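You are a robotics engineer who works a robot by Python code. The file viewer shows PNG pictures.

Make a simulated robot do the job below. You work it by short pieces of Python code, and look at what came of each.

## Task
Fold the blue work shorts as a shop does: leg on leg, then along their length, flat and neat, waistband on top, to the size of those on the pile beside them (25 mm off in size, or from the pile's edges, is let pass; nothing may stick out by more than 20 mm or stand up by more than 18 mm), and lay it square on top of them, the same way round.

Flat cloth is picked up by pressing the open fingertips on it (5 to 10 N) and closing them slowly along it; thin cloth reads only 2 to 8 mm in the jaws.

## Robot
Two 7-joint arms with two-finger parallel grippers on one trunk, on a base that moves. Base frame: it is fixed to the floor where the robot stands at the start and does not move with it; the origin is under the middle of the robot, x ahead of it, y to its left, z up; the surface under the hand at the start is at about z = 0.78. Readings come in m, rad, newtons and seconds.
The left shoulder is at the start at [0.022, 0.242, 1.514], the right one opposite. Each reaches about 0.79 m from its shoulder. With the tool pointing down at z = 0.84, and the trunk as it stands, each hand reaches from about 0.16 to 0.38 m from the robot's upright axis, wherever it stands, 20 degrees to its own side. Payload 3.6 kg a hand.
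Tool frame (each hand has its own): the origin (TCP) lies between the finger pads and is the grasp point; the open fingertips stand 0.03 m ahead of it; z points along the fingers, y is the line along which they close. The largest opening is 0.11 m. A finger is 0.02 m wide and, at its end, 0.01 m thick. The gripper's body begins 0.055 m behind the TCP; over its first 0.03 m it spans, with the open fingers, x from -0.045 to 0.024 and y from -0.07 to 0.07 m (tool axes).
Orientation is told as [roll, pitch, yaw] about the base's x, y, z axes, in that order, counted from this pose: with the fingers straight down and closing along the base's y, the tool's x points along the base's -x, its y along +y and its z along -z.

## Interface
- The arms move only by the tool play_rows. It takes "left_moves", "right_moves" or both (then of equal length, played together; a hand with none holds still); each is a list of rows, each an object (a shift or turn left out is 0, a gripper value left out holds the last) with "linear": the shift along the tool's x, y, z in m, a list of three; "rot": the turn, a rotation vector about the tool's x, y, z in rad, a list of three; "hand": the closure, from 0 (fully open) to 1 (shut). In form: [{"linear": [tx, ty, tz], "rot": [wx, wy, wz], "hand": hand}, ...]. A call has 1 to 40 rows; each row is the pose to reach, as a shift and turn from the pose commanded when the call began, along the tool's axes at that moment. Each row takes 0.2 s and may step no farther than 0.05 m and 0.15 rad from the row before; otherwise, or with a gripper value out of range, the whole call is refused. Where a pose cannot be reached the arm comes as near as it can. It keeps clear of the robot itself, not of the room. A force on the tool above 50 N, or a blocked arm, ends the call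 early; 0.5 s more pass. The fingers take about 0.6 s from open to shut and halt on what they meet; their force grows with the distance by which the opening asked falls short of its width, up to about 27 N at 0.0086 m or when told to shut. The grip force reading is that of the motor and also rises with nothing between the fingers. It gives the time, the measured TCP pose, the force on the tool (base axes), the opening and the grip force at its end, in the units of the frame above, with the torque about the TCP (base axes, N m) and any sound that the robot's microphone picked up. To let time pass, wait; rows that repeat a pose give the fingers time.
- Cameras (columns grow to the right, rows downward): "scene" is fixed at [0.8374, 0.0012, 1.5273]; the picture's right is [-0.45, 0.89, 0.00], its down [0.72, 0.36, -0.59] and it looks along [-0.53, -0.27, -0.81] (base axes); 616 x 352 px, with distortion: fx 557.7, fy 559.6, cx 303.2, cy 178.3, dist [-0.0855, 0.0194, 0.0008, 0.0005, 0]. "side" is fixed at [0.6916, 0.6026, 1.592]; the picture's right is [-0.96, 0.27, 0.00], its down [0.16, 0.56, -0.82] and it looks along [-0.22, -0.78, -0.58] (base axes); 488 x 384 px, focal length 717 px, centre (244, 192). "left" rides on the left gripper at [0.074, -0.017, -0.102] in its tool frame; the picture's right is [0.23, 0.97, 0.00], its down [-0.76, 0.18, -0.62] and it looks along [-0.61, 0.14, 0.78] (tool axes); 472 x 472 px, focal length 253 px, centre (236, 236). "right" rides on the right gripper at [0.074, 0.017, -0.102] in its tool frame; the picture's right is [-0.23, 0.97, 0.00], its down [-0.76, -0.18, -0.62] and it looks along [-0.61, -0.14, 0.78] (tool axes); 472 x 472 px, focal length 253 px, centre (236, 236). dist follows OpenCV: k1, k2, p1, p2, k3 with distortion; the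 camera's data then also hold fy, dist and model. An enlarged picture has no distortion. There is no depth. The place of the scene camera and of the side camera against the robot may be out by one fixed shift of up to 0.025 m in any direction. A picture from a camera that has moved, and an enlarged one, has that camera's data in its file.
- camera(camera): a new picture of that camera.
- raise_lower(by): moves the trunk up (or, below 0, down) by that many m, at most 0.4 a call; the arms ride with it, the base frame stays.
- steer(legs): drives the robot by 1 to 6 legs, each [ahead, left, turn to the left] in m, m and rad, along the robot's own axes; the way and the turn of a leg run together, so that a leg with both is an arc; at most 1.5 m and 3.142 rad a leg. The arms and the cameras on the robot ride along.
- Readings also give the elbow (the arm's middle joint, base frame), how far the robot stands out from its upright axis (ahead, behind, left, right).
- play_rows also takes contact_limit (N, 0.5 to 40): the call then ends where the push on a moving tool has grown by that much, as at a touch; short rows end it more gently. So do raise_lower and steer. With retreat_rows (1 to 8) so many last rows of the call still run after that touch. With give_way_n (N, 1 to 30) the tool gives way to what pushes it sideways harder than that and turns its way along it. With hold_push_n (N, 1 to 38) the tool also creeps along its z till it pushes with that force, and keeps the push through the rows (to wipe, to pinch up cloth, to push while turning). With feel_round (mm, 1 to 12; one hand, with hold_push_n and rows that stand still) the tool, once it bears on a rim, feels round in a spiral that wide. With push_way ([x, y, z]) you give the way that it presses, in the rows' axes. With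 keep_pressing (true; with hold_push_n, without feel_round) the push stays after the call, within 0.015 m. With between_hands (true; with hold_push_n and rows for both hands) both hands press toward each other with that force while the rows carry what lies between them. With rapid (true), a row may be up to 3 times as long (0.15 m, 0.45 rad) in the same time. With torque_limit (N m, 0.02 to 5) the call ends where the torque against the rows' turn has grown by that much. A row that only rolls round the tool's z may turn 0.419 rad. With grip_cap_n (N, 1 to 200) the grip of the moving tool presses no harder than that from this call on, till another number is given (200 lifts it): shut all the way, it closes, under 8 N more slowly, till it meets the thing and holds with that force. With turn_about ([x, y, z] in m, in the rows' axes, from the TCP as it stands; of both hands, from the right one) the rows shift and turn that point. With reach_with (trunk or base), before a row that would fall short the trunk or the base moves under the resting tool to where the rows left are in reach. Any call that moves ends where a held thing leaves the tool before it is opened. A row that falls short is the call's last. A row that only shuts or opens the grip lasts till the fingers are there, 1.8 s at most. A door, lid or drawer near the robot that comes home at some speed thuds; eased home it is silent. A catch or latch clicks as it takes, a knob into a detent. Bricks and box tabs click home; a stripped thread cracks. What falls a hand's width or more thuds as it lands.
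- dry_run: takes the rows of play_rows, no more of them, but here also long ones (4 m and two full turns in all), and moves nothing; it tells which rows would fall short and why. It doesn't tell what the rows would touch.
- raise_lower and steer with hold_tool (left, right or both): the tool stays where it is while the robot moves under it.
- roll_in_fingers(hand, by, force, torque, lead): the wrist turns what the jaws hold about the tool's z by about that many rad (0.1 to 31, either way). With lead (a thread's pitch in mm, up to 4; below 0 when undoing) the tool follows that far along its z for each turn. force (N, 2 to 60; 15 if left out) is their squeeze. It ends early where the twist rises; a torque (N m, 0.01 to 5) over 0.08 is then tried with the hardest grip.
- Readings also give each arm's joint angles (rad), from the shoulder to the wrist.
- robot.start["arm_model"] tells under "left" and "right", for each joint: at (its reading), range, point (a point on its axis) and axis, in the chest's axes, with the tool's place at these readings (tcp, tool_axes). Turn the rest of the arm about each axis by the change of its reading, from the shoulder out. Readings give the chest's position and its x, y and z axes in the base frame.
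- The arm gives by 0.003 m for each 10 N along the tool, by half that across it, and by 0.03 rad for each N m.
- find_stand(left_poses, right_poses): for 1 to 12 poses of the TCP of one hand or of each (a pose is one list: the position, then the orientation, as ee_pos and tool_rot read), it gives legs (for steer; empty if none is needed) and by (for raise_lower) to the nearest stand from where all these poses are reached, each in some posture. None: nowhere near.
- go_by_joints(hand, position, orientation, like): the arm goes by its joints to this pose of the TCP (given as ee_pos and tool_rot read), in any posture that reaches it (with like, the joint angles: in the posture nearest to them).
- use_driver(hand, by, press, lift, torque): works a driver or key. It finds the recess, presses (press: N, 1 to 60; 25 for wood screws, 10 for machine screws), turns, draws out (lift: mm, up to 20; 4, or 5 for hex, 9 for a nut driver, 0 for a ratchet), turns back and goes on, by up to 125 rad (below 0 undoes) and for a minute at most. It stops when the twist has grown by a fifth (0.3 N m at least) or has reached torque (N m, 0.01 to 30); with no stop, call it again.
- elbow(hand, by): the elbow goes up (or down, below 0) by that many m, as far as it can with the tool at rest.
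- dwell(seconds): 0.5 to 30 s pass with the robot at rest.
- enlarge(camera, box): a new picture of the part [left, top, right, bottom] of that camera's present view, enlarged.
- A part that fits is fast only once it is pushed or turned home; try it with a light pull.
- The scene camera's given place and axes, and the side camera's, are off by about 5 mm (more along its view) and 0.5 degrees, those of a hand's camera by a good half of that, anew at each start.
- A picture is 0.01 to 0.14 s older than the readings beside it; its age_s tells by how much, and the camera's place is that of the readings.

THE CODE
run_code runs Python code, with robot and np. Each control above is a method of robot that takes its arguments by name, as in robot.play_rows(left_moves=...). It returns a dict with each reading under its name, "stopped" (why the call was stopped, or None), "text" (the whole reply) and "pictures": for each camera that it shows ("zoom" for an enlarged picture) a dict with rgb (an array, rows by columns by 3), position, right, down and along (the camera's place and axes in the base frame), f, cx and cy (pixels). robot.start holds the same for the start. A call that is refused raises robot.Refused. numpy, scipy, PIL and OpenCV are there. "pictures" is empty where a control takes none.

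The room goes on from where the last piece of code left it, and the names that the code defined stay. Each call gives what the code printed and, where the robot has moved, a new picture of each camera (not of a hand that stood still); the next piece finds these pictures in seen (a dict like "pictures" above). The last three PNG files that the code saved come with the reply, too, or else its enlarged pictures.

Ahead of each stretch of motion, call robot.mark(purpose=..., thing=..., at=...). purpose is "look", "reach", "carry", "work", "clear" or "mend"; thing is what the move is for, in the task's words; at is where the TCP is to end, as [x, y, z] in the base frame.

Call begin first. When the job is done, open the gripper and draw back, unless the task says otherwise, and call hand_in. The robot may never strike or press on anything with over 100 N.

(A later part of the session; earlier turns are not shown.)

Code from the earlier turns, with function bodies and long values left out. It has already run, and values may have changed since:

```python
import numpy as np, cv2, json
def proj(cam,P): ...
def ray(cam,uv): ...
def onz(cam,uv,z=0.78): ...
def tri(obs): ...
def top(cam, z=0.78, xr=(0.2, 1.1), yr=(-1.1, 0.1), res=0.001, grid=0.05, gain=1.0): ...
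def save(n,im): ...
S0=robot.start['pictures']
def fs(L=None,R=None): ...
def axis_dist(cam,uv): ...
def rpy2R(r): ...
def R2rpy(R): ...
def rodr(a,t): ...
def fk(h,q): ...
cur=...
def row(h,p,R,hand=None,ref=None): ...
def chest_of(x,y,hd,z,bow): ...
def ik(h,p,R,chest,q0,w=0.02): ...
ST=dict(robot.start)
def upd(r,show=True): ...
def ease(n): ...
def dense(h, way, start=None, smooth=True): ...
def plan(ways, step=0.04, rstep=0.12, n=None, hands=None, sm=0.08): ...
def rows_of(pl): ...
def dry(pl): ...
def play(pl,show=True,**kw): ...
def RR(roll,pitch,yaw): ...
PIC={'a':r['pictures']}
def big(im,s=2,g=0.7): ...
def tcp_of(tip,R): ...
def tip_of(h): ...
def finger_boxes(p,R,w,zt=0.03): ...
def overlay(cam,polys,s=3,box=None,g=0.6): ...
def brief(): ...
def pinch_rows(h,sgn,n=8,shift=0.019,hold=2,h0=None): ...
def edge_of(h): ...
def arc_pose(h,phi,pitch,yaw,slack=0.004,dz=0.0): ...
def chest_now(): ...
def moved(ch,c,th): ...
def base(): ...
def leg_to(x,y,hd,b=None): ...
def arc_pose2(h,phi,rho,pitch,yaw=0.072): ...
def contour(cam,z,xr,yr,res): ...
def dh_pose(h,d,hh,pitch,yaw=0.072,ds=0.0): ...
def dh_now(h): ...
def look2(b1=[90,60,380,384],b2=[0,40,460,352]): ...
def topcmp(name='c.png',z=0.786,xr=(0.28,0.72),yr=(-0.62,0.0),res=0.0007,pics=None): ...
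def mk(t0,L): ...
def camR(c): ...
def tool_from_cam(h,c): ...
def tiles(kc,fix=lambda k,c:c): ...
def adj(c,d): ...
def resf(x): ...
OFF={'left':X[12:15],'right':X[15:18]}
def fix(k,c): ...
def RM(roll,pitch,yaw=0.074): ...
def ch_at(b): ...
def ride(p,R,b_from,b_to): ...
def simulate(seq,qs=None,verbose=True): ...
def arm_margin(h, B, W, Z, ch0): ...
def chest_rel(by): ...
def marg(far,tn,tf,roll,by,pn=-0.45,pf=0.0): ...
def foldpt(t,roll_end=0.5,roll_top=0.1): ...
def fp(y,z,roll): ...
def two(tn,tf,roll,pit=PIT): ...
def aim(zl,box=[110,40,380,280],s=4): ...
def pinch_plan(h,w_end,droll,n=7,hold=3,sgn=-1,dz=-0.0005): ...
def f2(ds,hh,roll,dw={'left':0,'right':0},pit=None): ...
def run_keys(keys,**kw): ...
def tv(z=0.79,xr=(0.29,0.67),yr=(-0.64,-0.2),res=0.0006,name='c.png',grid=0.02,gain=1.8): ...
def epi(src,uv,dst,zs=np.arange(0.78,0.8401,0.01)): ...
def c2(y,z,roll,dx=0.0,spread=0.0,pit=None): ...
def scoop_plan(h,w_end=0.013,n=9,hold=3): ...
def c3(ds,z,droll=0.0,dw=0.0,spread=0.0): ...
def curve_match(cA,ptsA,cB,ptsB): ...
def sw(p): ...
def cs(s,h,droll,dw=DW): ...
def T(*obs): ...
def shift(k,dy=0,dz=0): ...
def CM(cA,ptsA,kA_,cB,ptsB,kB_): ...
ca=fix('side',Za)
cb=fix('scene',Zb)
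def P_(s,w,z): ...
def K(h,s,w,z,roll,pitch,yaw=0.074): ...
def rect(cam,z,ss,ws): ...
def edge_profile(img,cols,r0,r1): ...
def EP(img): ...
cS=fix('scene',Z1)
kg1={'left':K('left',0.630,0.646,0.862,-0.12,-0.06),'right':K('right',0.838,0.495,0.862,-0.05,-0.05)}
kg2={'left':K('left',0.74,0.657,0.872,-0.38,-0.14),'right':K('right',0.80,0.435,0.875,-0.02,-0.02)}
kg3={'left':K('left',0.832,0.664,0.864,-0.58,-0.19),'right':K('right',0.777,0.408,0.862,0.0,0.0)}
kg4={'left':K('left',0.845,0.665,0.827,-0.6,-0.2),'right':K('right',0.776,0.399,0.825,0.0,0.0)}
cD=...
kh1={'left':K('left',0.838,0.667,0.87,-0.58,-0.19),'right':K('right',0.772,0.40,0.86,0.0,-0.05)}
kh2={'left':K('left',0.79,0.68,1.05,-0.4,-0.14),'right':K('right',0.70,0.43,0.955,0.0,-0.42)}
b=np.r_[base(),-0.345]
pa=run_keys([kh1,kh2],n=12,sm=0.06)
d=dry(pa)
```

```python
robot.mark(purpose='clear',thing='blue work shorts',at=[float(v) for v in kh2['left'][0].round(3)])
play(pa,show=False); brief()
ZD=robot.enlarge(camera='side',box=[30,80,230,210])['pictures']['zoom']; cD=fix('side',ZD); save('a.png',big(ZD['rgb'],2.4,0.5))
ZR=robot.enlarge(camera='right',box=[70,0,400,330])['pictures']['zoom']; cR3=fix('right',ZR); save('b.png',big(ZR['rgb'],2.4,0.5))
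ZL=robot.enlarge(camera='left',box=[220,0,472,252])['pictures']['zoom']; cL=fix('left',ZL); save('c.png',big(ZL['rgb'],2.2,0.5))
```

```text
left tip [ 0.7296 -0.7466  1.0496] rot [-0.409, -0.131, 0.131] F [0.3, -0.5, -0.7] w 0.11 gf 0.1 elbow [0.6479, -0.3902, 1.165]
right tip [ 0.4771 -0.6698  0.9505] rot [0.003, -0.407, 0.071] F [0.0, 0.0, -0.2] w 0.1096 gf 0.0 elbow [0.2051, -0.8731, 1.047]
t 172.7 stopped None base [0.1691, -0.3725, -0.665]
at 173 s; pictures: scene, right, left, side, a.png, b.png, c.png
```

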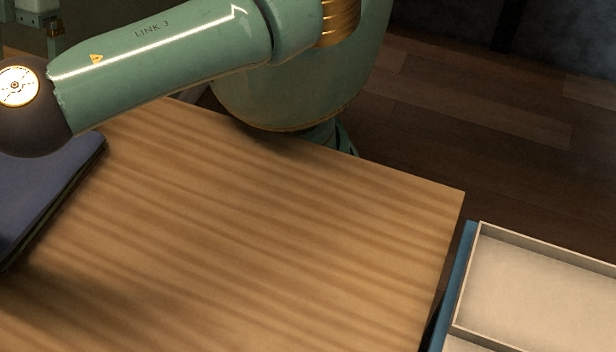

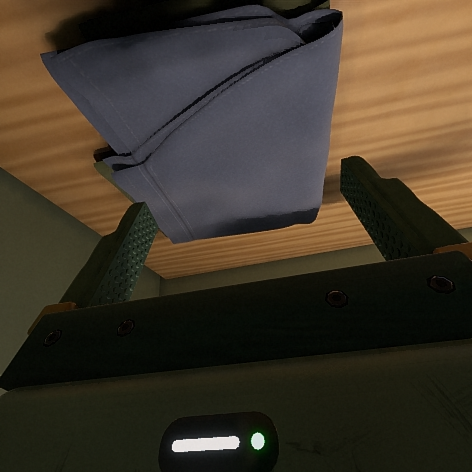

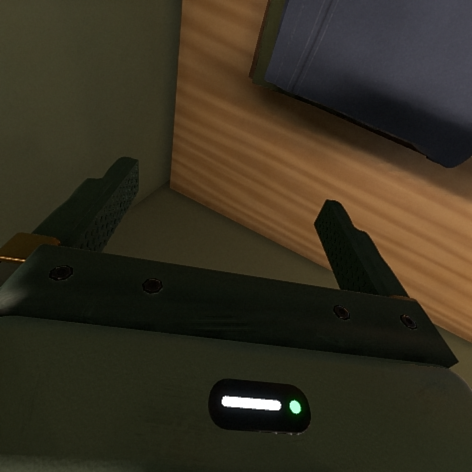

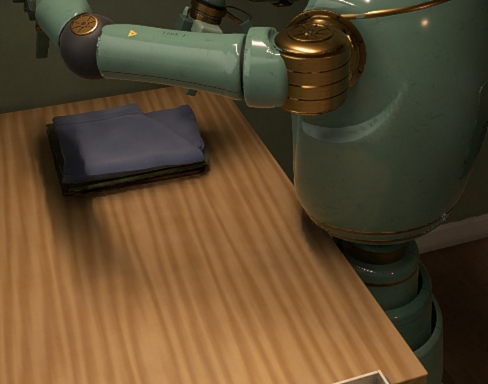

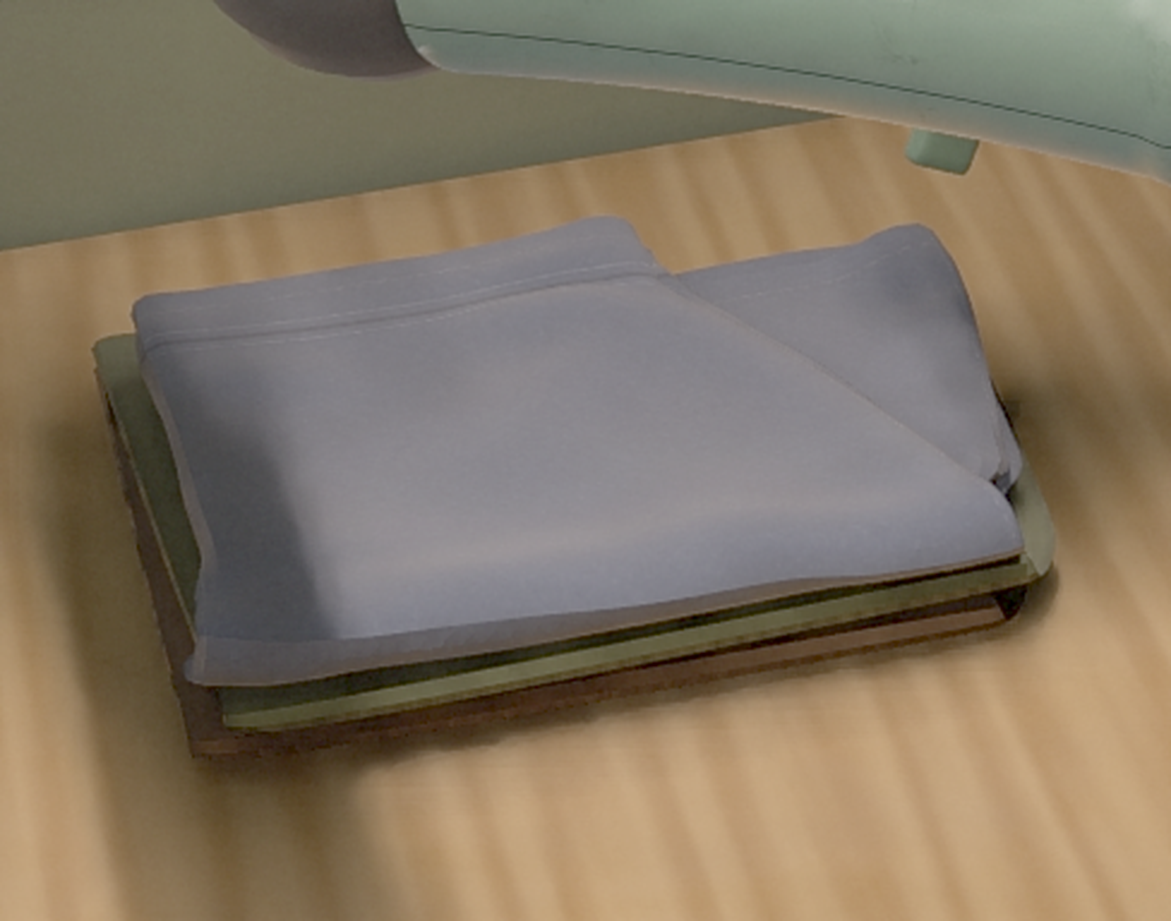

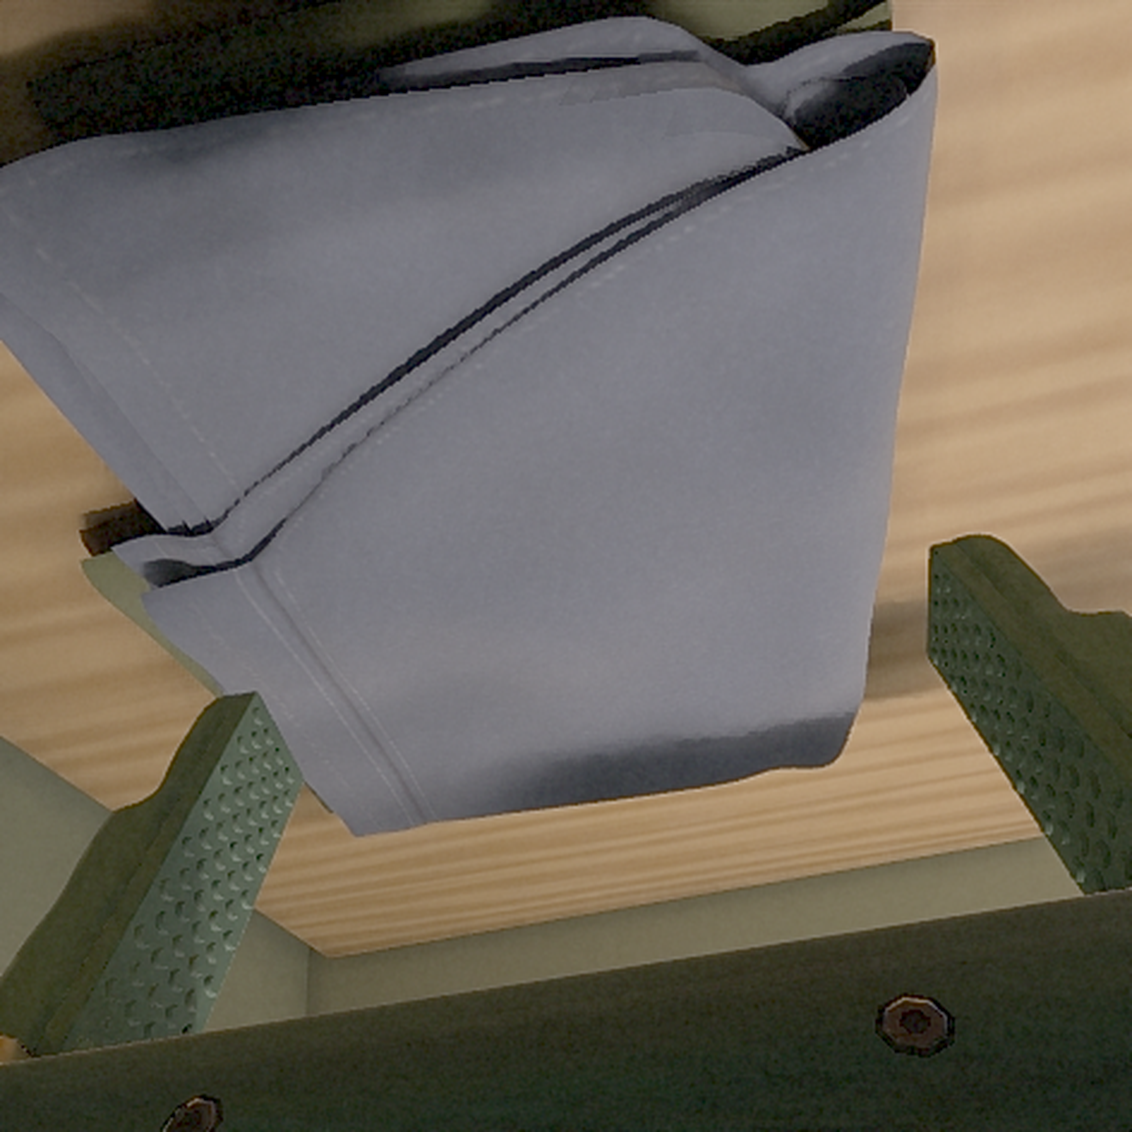

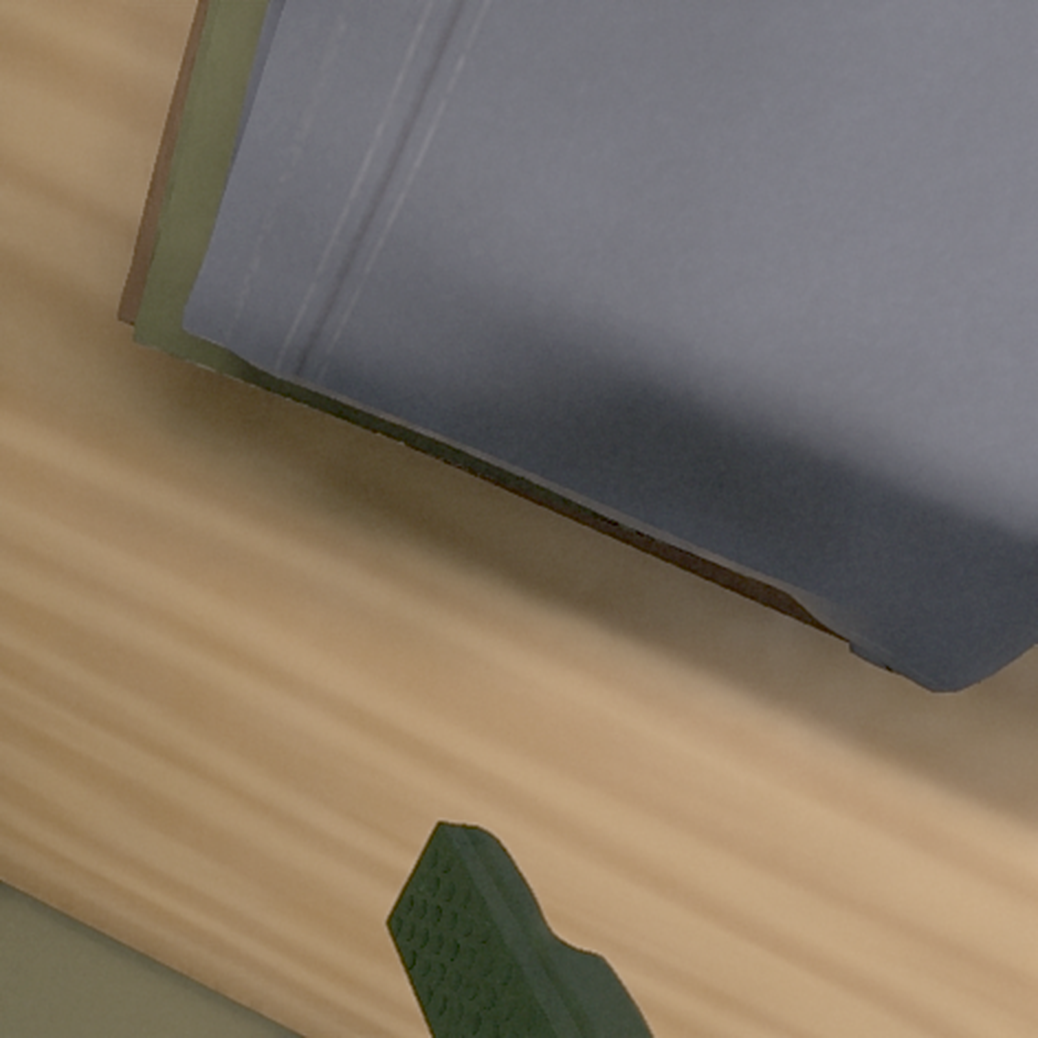

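```python
cRf=fix('right',robot.camera(camera='right')['pictures']['right'])
print('band near top corner',T((cR3,(143,594),2.4),(cD,(622,218),2.4)))
print('band near seam',T((cR3,(248,562),2.4),(cD,(660,268),2.4)))
print('band far corner',T((cR3,(357,835),2.4),(cD,(135,303),2.4),(cL,(183,328),2.2)))
print('olive far corner',T((cD,(93,348),2.4),(cL,(133,338),2.2)))
print('fold near apex',T((cR3,(935,45),2.4),(cD,(1021,549),2.4)))
print('band edge');CM(cD,[(160,293),(250,285),(350,270),(430,256)],2.4,cL,[(183,328),(200,270),(222,195),(250,105),(285,0)],2.2)
print('seam');CM(cD,[(180,337),(280,332),(360,324),(430,314)],2.4,cL,[(298,375),(325,310),(370,205),(420,90),(462,0)],2.2)
print('seam R');CM(cD,[(280,332),(360,324),(440,312),(520,292),(600,274)],2.4,cR3,[(248,562),(285,615),(340,690),(390,760),(420,820)],2.4)
print('waist near edge');CM(cD,[(700,297),(760,333),(820,370),(880,410),(940,452),(985,483),(1005,502),(1016,525)],2.4,cR3,[(248,562),(290,515),(335,462),(420,392),(500,330),(600,265),(700,205),(808,150),(860,130),(905,100),(928,72),(935,45)],2.4)
print('leg near edge');CM(cD,[(928,228),(950,255),(965,290),(980,340),(992,390),(1000,440)],2.4,cR3,[(-50,195),(0,165),(90,136),(200,122),(400,93),(560,73),(690,60),(740,85)],2.4)
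print('crease');CM(cD,[(142,370),(165,420),(185,470),(205,525),(214,555)],2.4,cL,[(298,375),(450,440),(620,518),(790,590),(850,620)],2.2)
print('far silhouette from the right camera')
for uv in [(430,822),(520,812),(620,797),(720,783),(780,768),(825,766),(845,750),(855,712)]:
    print(uv,[sw(onz(cR3,np.array(uv)/2.4,z)).round(3).tolist() for z in(0.825,0.83,0.835,0.84)])
Zs=robot.enlarge(camera='scene',box=[0,120,140,285])['pictures']['zoom']; cs_=fix('scene',Zs)
Zd=robot.enlarge(camera='side',box=[55,135,215,200])['pictures']['zoom']; cd_=fix('side',Zd); save('a.png',big(Zd['rgb'],2.4,0.45))
ss=np.arange(0.57,0.74,0.0005)
for w in (0.44,0.48,0.52,0.58,0.63,0.66):
    ws=np.arange(w-0.004,w+0.004,0.0005); out=[]
    for cam in (cd_,cs_):
        im=rect(cam,0.81,ss,ws).mean(1); rg=(im[:,2]-im[:,1])/(im.sum(1)+1)
        i=np.argmax(np.gradient(cv2.GaussianBlur(rg[:,None],(0,0),1.5)[:,0])[40:160])+40; out.append(round(float(ss[i]),4))
    print(w,out)
for uv in [(935,70),(920,250),(900,420),(880,580),(865,690)]:
    print(uv,sw(onz(cR3,np.array(uv)/2.4,0.823)).round(4))
print(sw(cR3['position']))
```

```text
band near top corner (array([0.847, 0.498, 0.835]), array([0.002, 0.002]))
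band near seam (array([0.807, 0.493, 0.836]), array([0.0007, 0.0007]))
band far corner (array([0.853, 0.676, 0.833]), array([0.0028, 0.0025, 0.0046]))
olive far corner (array([0.881, 0.692, 0.799]), array([0.0032, 0.0032]))
fold near apex (array([0.606, 0.415, 0.82 ]), array([0.0015, 0.0015]))
band edge
   (160, 293) [0.855 0.668 0.833] 0.0 [187. 316.]
   (250, 285) [0.856 0.636 0.83 ] 0.0 [227. 179.]
   (350, 270) [0.854 0.6   0.83 ] 0.0001 [285.   0.]
   (430, 256) [0.85  0.585 0.835] 0.0147 [285.   0.]
seam
   (180, 337) [0.819 0.666 0.834] 0.0 [306. 355.]
   (280, 332) [0.817 0.631 0.83 ] 0.0001 [369. 208.]
   (360, 324) [0.815 0.603 0.829] 0.0 [430.  69.]
   (430, 314) [0.813 0.584 0.83 ] 0.0061 [462.   0.]
seam R
   (280, 332) [0.811 0.632 0.833] 0.0 [398. 776.]
   (360, 324) [0.81  0.603 0.832] 0.0 [376. 740.]
   (440, 312) [0.81  0.574 0.831] 0.0 [348. 701.]
   (520, 292) [0.807 0.545 0.836] 0.0 [321. 664.]
   (600, 274) [0.805 0.516 0.839] 0.0 [287. 617.]
waist near edge
   (700, 297) [0.789 0.483 0.832] 0.0 [286. 519.]
   (760, 333) [0.761 0.468 0.829] 0.0001 [350. 450.]
   (820, 370) [0.73  0.453 0.828] 0.0 [438. 378.]
   (880, 410) [0.697 0.44  0.828] 0.0001 [549. 298.]
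   (940, 452) [0.661 0.429 0.829] 0.0001 [687. 213.]
   (985, 483) [0.633 0.421 0.831] 0.0 [815. 147.]
   (1005, 502) [0.618 0.418 0.832] 0.0 [885. 114.]
   (1016, 525) [0.611 0.417 0.827] 0.0 [917.  86.]
leg near edge
   (928, 228) [0.817 0.388 0.827] 0.0016 [-50. 195.]
   (950, 255) [0.802 0.385 0.824] 0.0 [  6. 163.]
   (965, 290) [0.778 0.386 0.822] 0.0 [115. 133.]
   (980, 340) [0.742 0.391 0.822] 0.0001 [284. 110.]
   (992, 390) [0.71  0.396 0.819] 0.0 [436.  88.]
   (1000, 440) [0.683 0.401 0.816] 0.0 [567.  72.]
crease
   (142, 370) [0.822 0.678 0.82 ] 0.0032 [298. 375.]
   (165, 420) [0.801 0.677 0.811] 0.0 [364. 403.]
   (185, 470) [0.749 0.675 0.821] 0.0 [527. 475.]
   (205, 525) [0.698 0.674 0.829] 0.0 [701. 552.]
   (214, 555) [0.677 0.674 0.83 ] 0.0 [778. 585.]
far silhouette from the right camera
(430, 822) [[0.818, 0.693, 0.825], [0.815, 0.684, 0.83], [0.812, 0.675, 0.835], [0.809, 0.667, 0.84]]
(520, 812) [[0.771, 0.699, 0.825], [0.769, 0.691, 0.83], [0.767, 0.682, 0.835], [0.765, 0.673, 0.84]]
(620, 797) [[0.718, 0.703, 0.825], [0.718, 0.694, 0.83], [0.717, 0.685, 0.835], [0.716, 0.676, 0.84]]
(720, 783) [[0.667, 0.707, 0.825], [0.667, 0.698, 0.83], [0.668, 0.689, 0.835], [0.668, 0.68, 0.84]]
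(780, 768) [[0.636, 0.703, 0.825], [0.638, 0.694, 0.83], [0.639, 0.685, 0.835], [0.64, 0.676, 0.84]]
(825, 766) [[0.614, 0.709, 0.825], [0.615, 0.7, 0.83], [0.617, 0.691, 0.835], [0.619, 0.682, 0.84]]
(845, 750) [[0.605, 0.697, 0.825], [0.607, 0.688, 0.83], [0.608, 0.679, 0.835], [0.61, 0.67, 0.84]]
(855, 712) [[0.603, 0.663, 0.825], [0.605, 0.655, 0.83], [0.606, 0.647, 0.835], [0.608, 0.639, 0.84]]
0.44 [0.6145, 0.6125]
0.48 [0.615, 0.614]
0.52 [0.619, 0.614]
0.58 [0.6185, 0.615]
0.63 [0.6225, 0.617]
0.66 [0.623, 0.6185]
(935, 70) [0.6057 0.4165 0.823 ]
(920, 250) [0.6033 0.4552 0.823 ]
(900, 420) [0.6017 0.5065 0.823 ]
(880, 580) [0.6    0.5779 0.823 ]
(865, 690) [0.5989 0.65   0.823 ]
[0.68530924 0.31141812 1.04343462]
at 173 s; pictures: a.png
```

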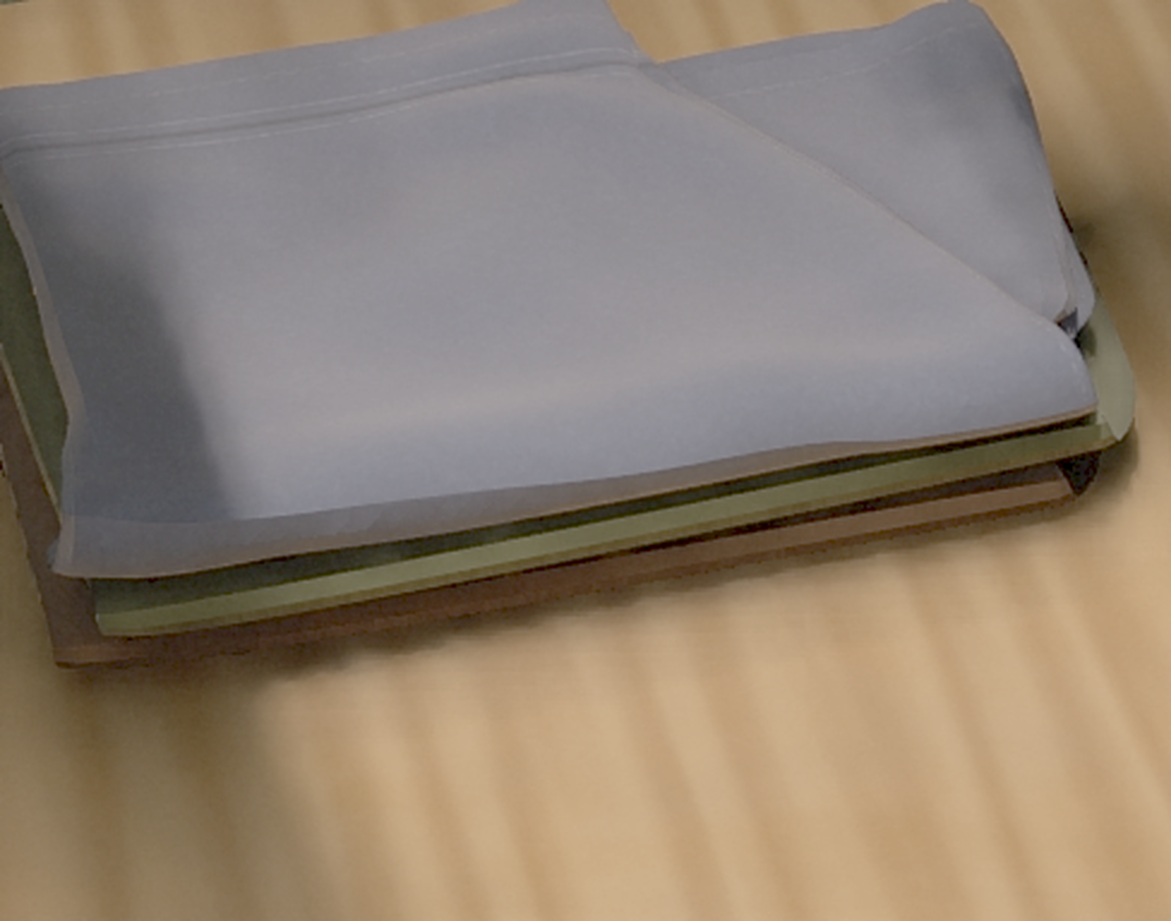

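```python
ZRa=robot.enlarge(camera='right',box=[80,130,170,220])['pictures']['zoom']; cRa=fix('right',ZRa); save('a.png',big(ZRa['rgb'],2,0.45))
ZLa=robot.enlarge(camera='left',box=[235,10,325,100])['pictures']['zoom']; cLa=fix('left',ZLa); save('b.png',big(ZLa['rgb'],2,0.45))
print(type(S0),list(S0.keys()), type(PIC), (list(PIC.keys()) if isinstance(PIC,dict) else len(PIC)))
im=S0['side']['rgb'][105:205,35:225]; save('c.png',big(im,6,0.5))
```

```text
<class 'dict'> ['scene', 'right', 'left', 'side'] <class 'dict'> ['a', 'b', 'c', 'd', 'e', 'f', 'g', 'h', 'i', 'j', 'k', 'l']
at 173 s; pictures: a.png, b.png, c.png
```

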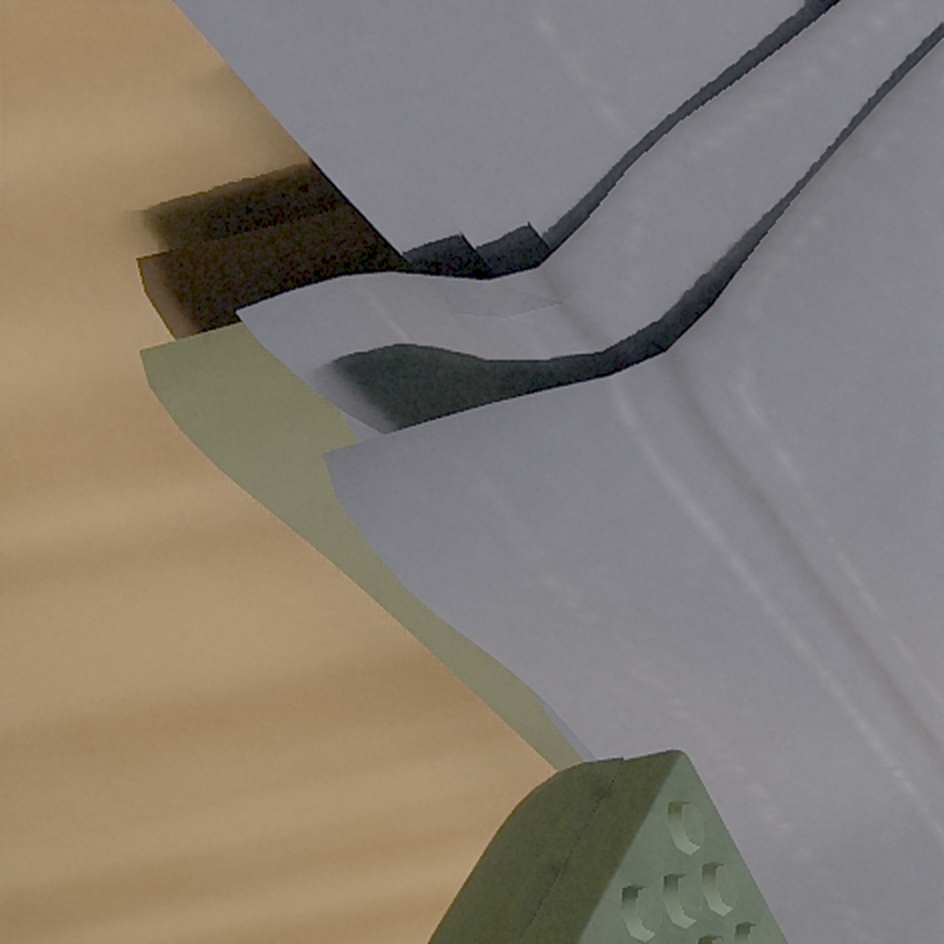

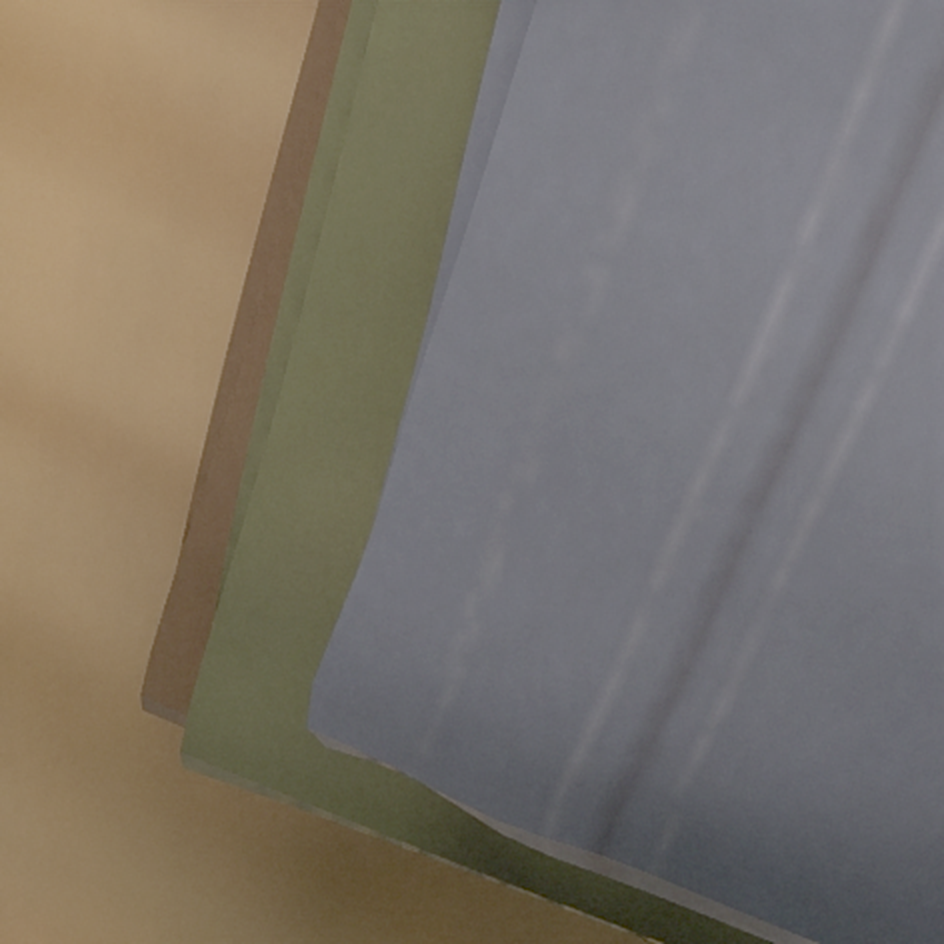

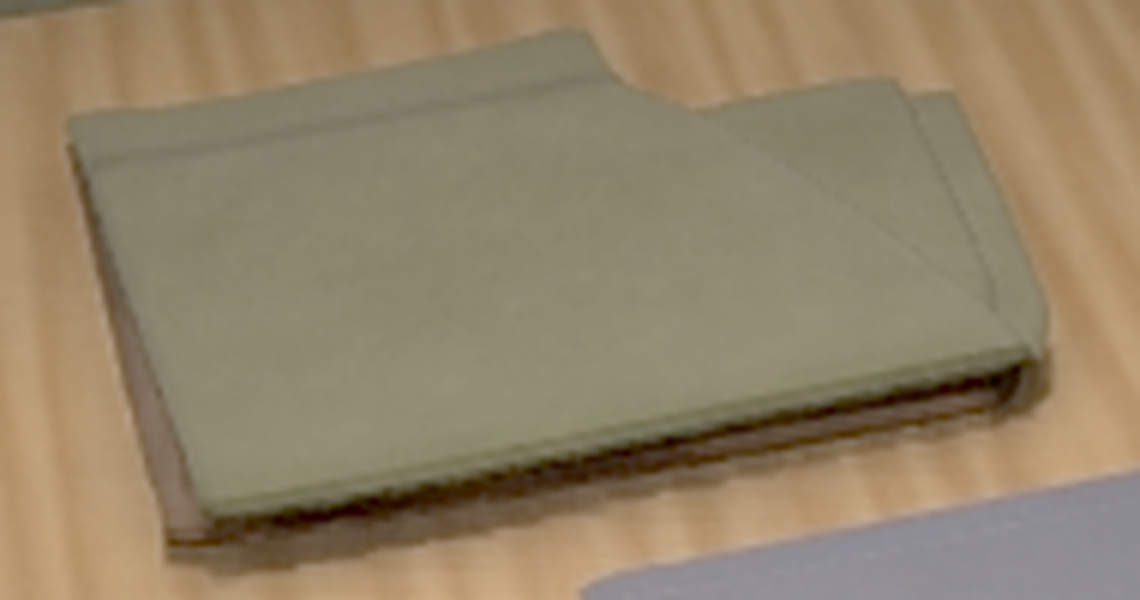

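```python
c0=fix('side',S0['side'])
def s0(uv): return (np.array(uv)+0.5)/6-0.5+[35,105]
print('olive near band corner',T((cRa,(141,350),2),(c0,s0((587,31)),1)))
print('olive far band corner',T((cLa,(183,760),2),(c0,s0((67,124)),1)),T((cLa,(183,760),2),(cD,(93,348),2.4)))
print('brown far band corner',T((cLa,(142,705),2),(cD,(95,367),2.4)))
for n,cam,uv,zs in [('olive near',cRa,(141,350),(0.80,0.805,0.81)),('brown near',cRa,(137,258),(0.785,0.79,0.795)),('blue lower near',cRa,(236,312),(0.817,0.822,0.827)),('blue top near',cRa,(325,453),(0.83,0.835)),
                    ('olive far',cLa,(183,760),(0.80,0.805,0.81)),('olive mid',cLa,(352,0),(0.80,0.805,0.81)),('brown far',cLa,(142,705),(0.785,0.79,0.795)),('brown mid',cLa,(318,0),(0.785,0.79,0.795)),('blue far',cLa,(310,720),(0.825,0.83,0.835)),('blue lower mid',cLa,(500,0),(0.82,0.825,0.83))]:
    print(n,[sw(onz(cam,np.array(uv)/2,z)).round(4).tolist() for z in zs])
# pile's fold edge
Zs=robot.enlarge(camera='scene',box=[0,225,60,285])['pictures']['zoom']; cs2=fix('scene',Zs); save('b.png',big(Zs['rgb'],2,0.4))
Zc=robot.enlarge(camera='side',box=[45,160,105,205])['pictures']['zoom']; cc=fix('side',Zc); save('c.png',big(Zc['rgb'],2.4,0.42))
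print('brown near apex',T((ca,(808,733),2.4),(cb,(931,372),2)))
```

```text
olive near band corner (array([0.879, 0.503, 0.805]), array([0.0008, 0.0008]))
olive far band corner (array([0.88 , 0.692, 0.8  ]), array([0.0033, 0.0033])) (array([0.881, 0.692, 0.799]), array([0.0031, 0.0031]))
brown far band corner (array([0.893, 0.692, 0.784]), array([0.0032, 0.0032]))
olive near [[0.8821, 0.5058, 0.8], [0.8781, 0.5018, 0.805], [0.874, 0.4979, 0.81]]
brown near [[0.8849, 0.505, 0.785], [0.8811, 0.5012, 0.79], [0.8772, 0.4975, 0.795]]
blue lower near [[0.8555, 0.4904, 0.817], [0.8517, 0.4864, 0.822], [0.848, 0.4825, 0.827]]
blue top near [[0.8497, 0.5002, 0.83], [0.8459, 0.4958, 0.835]]
olive far [[0.8796, 0.6883, 0.8], [0.8779, 0.6869, 0.805], [0.8763, 0.6856, 0.81]]
olive mid [[0.8824, 0.6145, 0.8], [0.8807, 0.6141, 0.805], [0.879, 0.6138, 0.81]]
brown far [[0.8919, 0.6883, 0.785], [0.8901, 0.687, 0.79], [0.8884, 0.6857, 0.795]]
brown mid [[0.8913, 0.6166, 0.785], [0.8896, 0.6162, 0.79], [0.8878, 0.6158, 0.795]]
blue far [[0.8576, 0.6725, 0.825], [0.8562, 0.6713, 0.83], [0.8547, 0.67, 0.835]]
blue lower mid [[0.8606, 0.6092, 0.82], [0.8591, 0.6088, 0.825], [0.8576, 0.6085, 0.83]]
brown near apex (array([0.616, 0.42 , 0.784]), array([0.0005, 0.0005]))
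at 173 s; pictures: b.png, c.png
```

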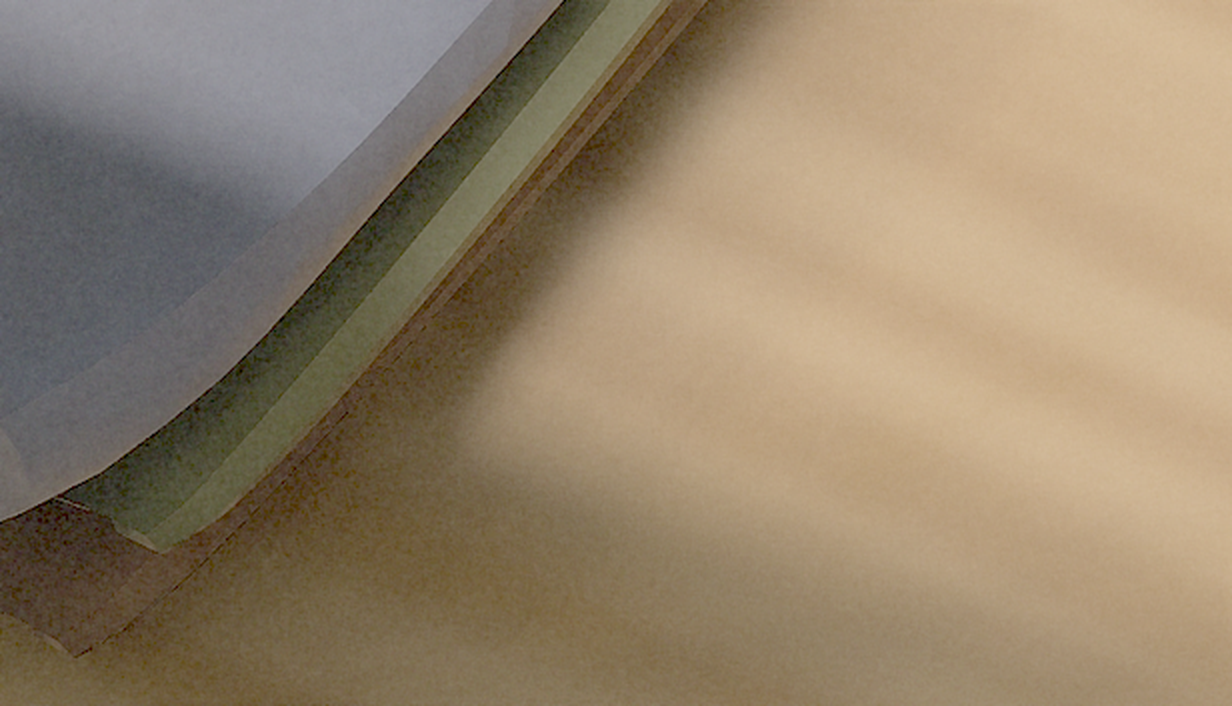

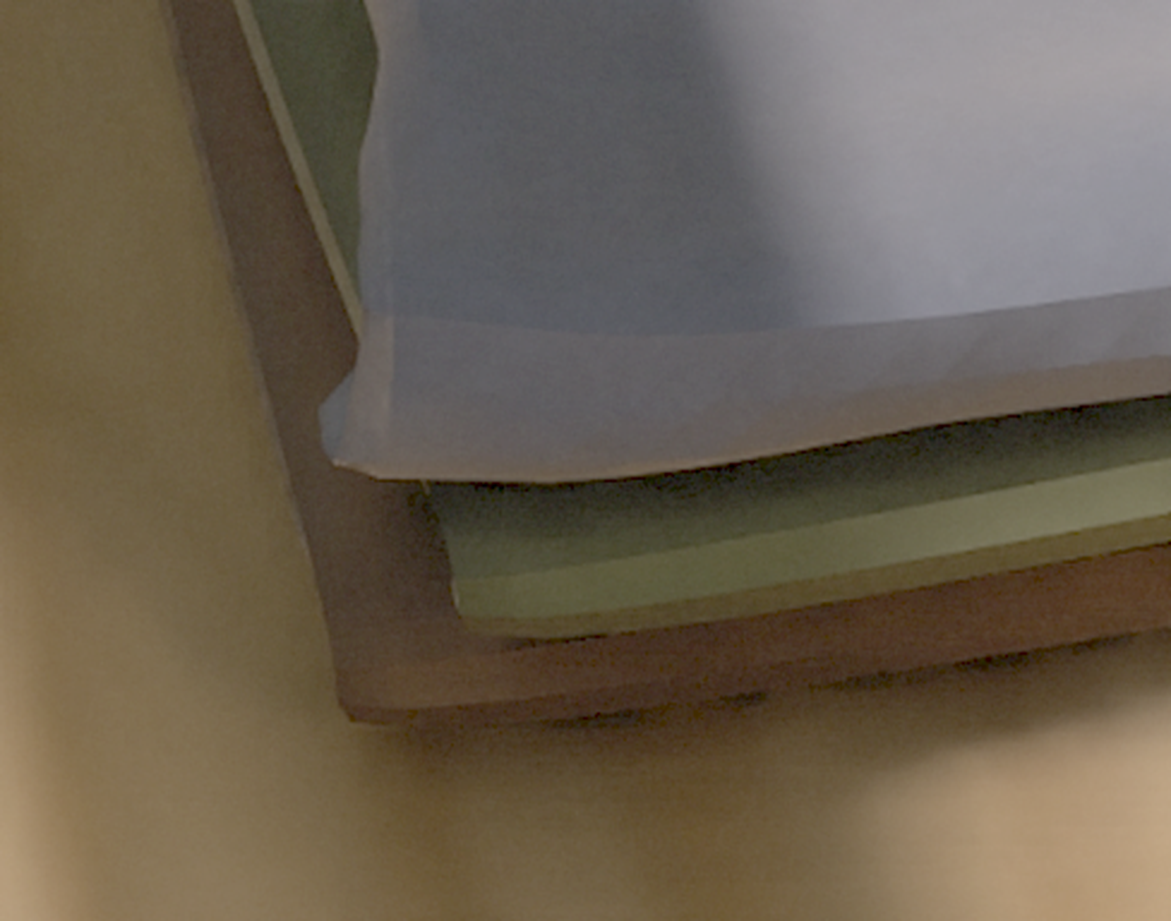

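```python
RO,PI=-0.3,-0.12
ki1={'left':K('left',0.77,0.66,0.87,RO,PI),'right':K('right',0.755,0.475,0.87,RO,PI-0.03)}
ki2={'left':K('left',0.768,0.657,0.831,RO,PI),'right':K('right',0.762,0.484,0.831,RO,PI-0.03)}
ki3={'left':K('left',0.79,0.657,0.824,RO,PI),'right':K('right',0.784,0.484,0.824,RO,PI-0.03)}
b=np.r_[base(),-0.345]
simulate([('now',b,cur),('1',b,ki1),('2',b,ki2),('3',b,ki3)]);
pa=run_keys([ki1,ki2],n=12,sm=0.06,hands={'left':1.0,'right':1.0}); d=dry(pa); print(d)
# clearance between the left hand's camera and the right hand
for (p,R,_),(q,Q,_) in list(zip(pa['left'],pa['right']))[::2]+[(pa['left'][-1],pa['right'][-1])]:
    c=p+R@np.array([0.08,-0.017,-0.105]); l=Q.T@(c-q); print(l.round(3))
```

```text
now   left  err 0.0000 dist 0.540 elbow [ 0.65 -0.39  1.16] ymin -0.39 zmin 1.16 wrist(chest) [0.51 0.09 0.16] q [ 1.69  0.22 -1.18  1.12  1.76 -1.8   2.16]
now   right err 0.0000 dist 0.317 elbow [ 0.21 -0.87  1.05] ymin -0.87 zmin 1.05 wrist(chest) [ 0.3  -0.1   0.03] q [ 1.25  0.51 -1.13  2.23  1.74 -2.08  1.47]
1     left  err 0.0000 dist 0.534 elbow [ 0.64 -0.38  1.08] ymin -0.39 zmin 1.08 wrist(chest) [ 0.53  0.08 -0.  ] q [ 1.4   0.23 -1.28  1.16  1.53 -1.59  2.11]
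1     right err 0.0000 dist 0.419 elbow [ 0.26 -0.84  1.04] ymin -0.87 zmin 1.04 wrist(chest) [ 0.38 -0.03 -0.03] q [ 1.28  0.3  -1.35  1.8   1.64 -2.25  1.4 ]
2     left  err 0.0001 dist 0.539 elbow [ 0.63 -0.38  1.06] ymin -0.38 zmin 1.06 wrist(chest) [ 0.53  0.08 -0.04] q [ 1.34  0.22 -1.3   1.13  1.46 -1.5   2.07]
2     right err 0.0000 dist 0.439 elbow [ 0.25 -0.82  1.02] ymin -0.83 zmin 1.02 wrist(chest) [ 0.4  -0.03 -0.07] q [ 1.2   0.28 -1.34  1.71  1.47 -2.14  1.27]
3     left  err 0.0000 dist 0.559 elbow [ 0.62 -0.4   1.06] ymin -0.40 zmin 1.06 wrist(chest) [ 0.55  0.07 -0.05] q [ 1.35  0.13 -1.3   0.96  1.44 -1.45  1.99]
3     right err 0.0001 dist 0.445 elbow [ 0.25 -0.83  1.01] ymin -0.83 zmin 1.01 wrist(chest) [ 0.41 -0.04 -0.08] q [ 1.18  0.31 -1.32  1.67  1.43 -2.08  1.18]
every row is in reach
[-0.216 -0.062 -0.111]
[-0.193 -0.06  -0.107]
[-0.162 -0.056 -0.099]
[-0.13  -0.048 -0.088]
[-0.105 -0.039 -0.079]
[-0.096 -0.031 -0.081]
[-0.093 -0.029 -0.082]
at 173 s; pictures: scene, side
```

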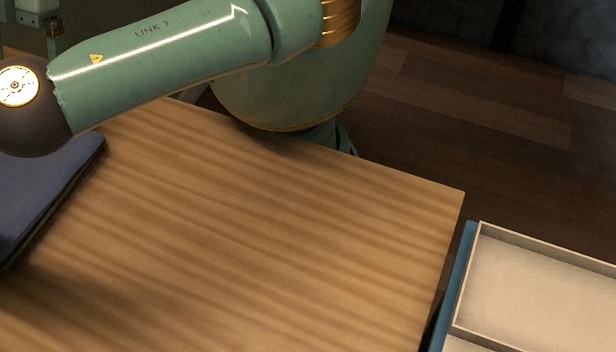

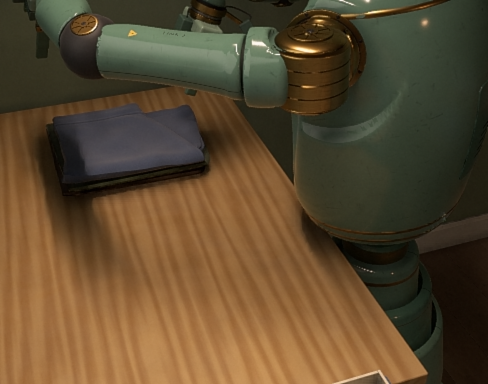

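```python
robot.mark(purpose='work',thing='blue work shorts (slide square with the pile)',at=[float(v) for v in ki3['left'][0].round(3)])
play(pa,show=False); brief()
PW=(cur['left'][1].T@np.array([0,0,-1.0])).round(4).tolist()
def slide(dist,n,lead=3,f=4):
    es=np.array([0.065,-0.998,0]); rows={}
    fr=np.r_[np.zeros(lead),np.clip(ease(n),0,1)]
    for h in['left','right']:
        d=cur[h][1].T@es
        rows[h+'_moves']=[{'linear':(d*dist*x).tolist(),'rot':[0,0,0]} for x in fr]
    return upd(robot.play_rows(**rows,hold_push_n=f,push_way=PW),show=False)
B0={k:robot.camera(camera=k)['pictures'][k] for k in['left','right','side','scene']}
if ST['stopped'] is None:
    slide(0.011,5,lead=4); brief()
print([sw(tip_of(h)+OFF[h]).round(4) for h in['left','right']])
B1={k:robot.camera(camera=k)['pictures'][k] for k in['left','right','side','scene']}
for k in ['left','right']:
    save(k+'_now.png',big(np.hstack([B0[k]['rgb'][:330],B1[k]['rgb'][:330]]),1.6,0.5))
ZD=robot.enlarge(camera='side',box=[30,80,230,210])['pictures']['zoom']; cD=fix('side',ZD); save('a.png',big(ZD['rgb'],2.4,0.5))
```

```text
left tip [ 0.7042 -0.7254  0.8338] rot [-0.297, -0.112, 0.108] F [0.4, -0.3, -0.4] w 0.0 gf 21.2 elbow [0.6311, -0.3781, 1.057]
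right tip [ 0.5339 -0.726   0.8298] rot [-0.298, -0.145, 0.122] F [-0.2, -0.4, 0.7] w 0.0 gf 21.2 elbow [0.2541, -0.824, 1.0179]
t 175.6 stopped None base [0.1691, -0.3725, -0.665]
left tip [ 0.7048 -0.7354  0.8237] rot [-0.295, -0.112, 0.108] F [0.5, 2.0, 3.3] w 0.0 gf 22.0 elbow [0.6212, -0.3909, 1.055]
right tip [ 0.5342 -0.7357  0.825 ] rot [-0.304, -0.146, 0.124] F [-0.2, 2.3, 3.6] w 0.0 gf 21.7 elbow [0.2498, -0.8259, 1.016]
t 177.9 stopped None base [0.1691, -0.3725, -0.665]
[array([0.7774, 0.6565, 0.8213]), array([0.7707, 0.4842, 0.8264])]
at 178 s; pictures: scene, right, left, side, left_now.png, right_now.png, a.png
```

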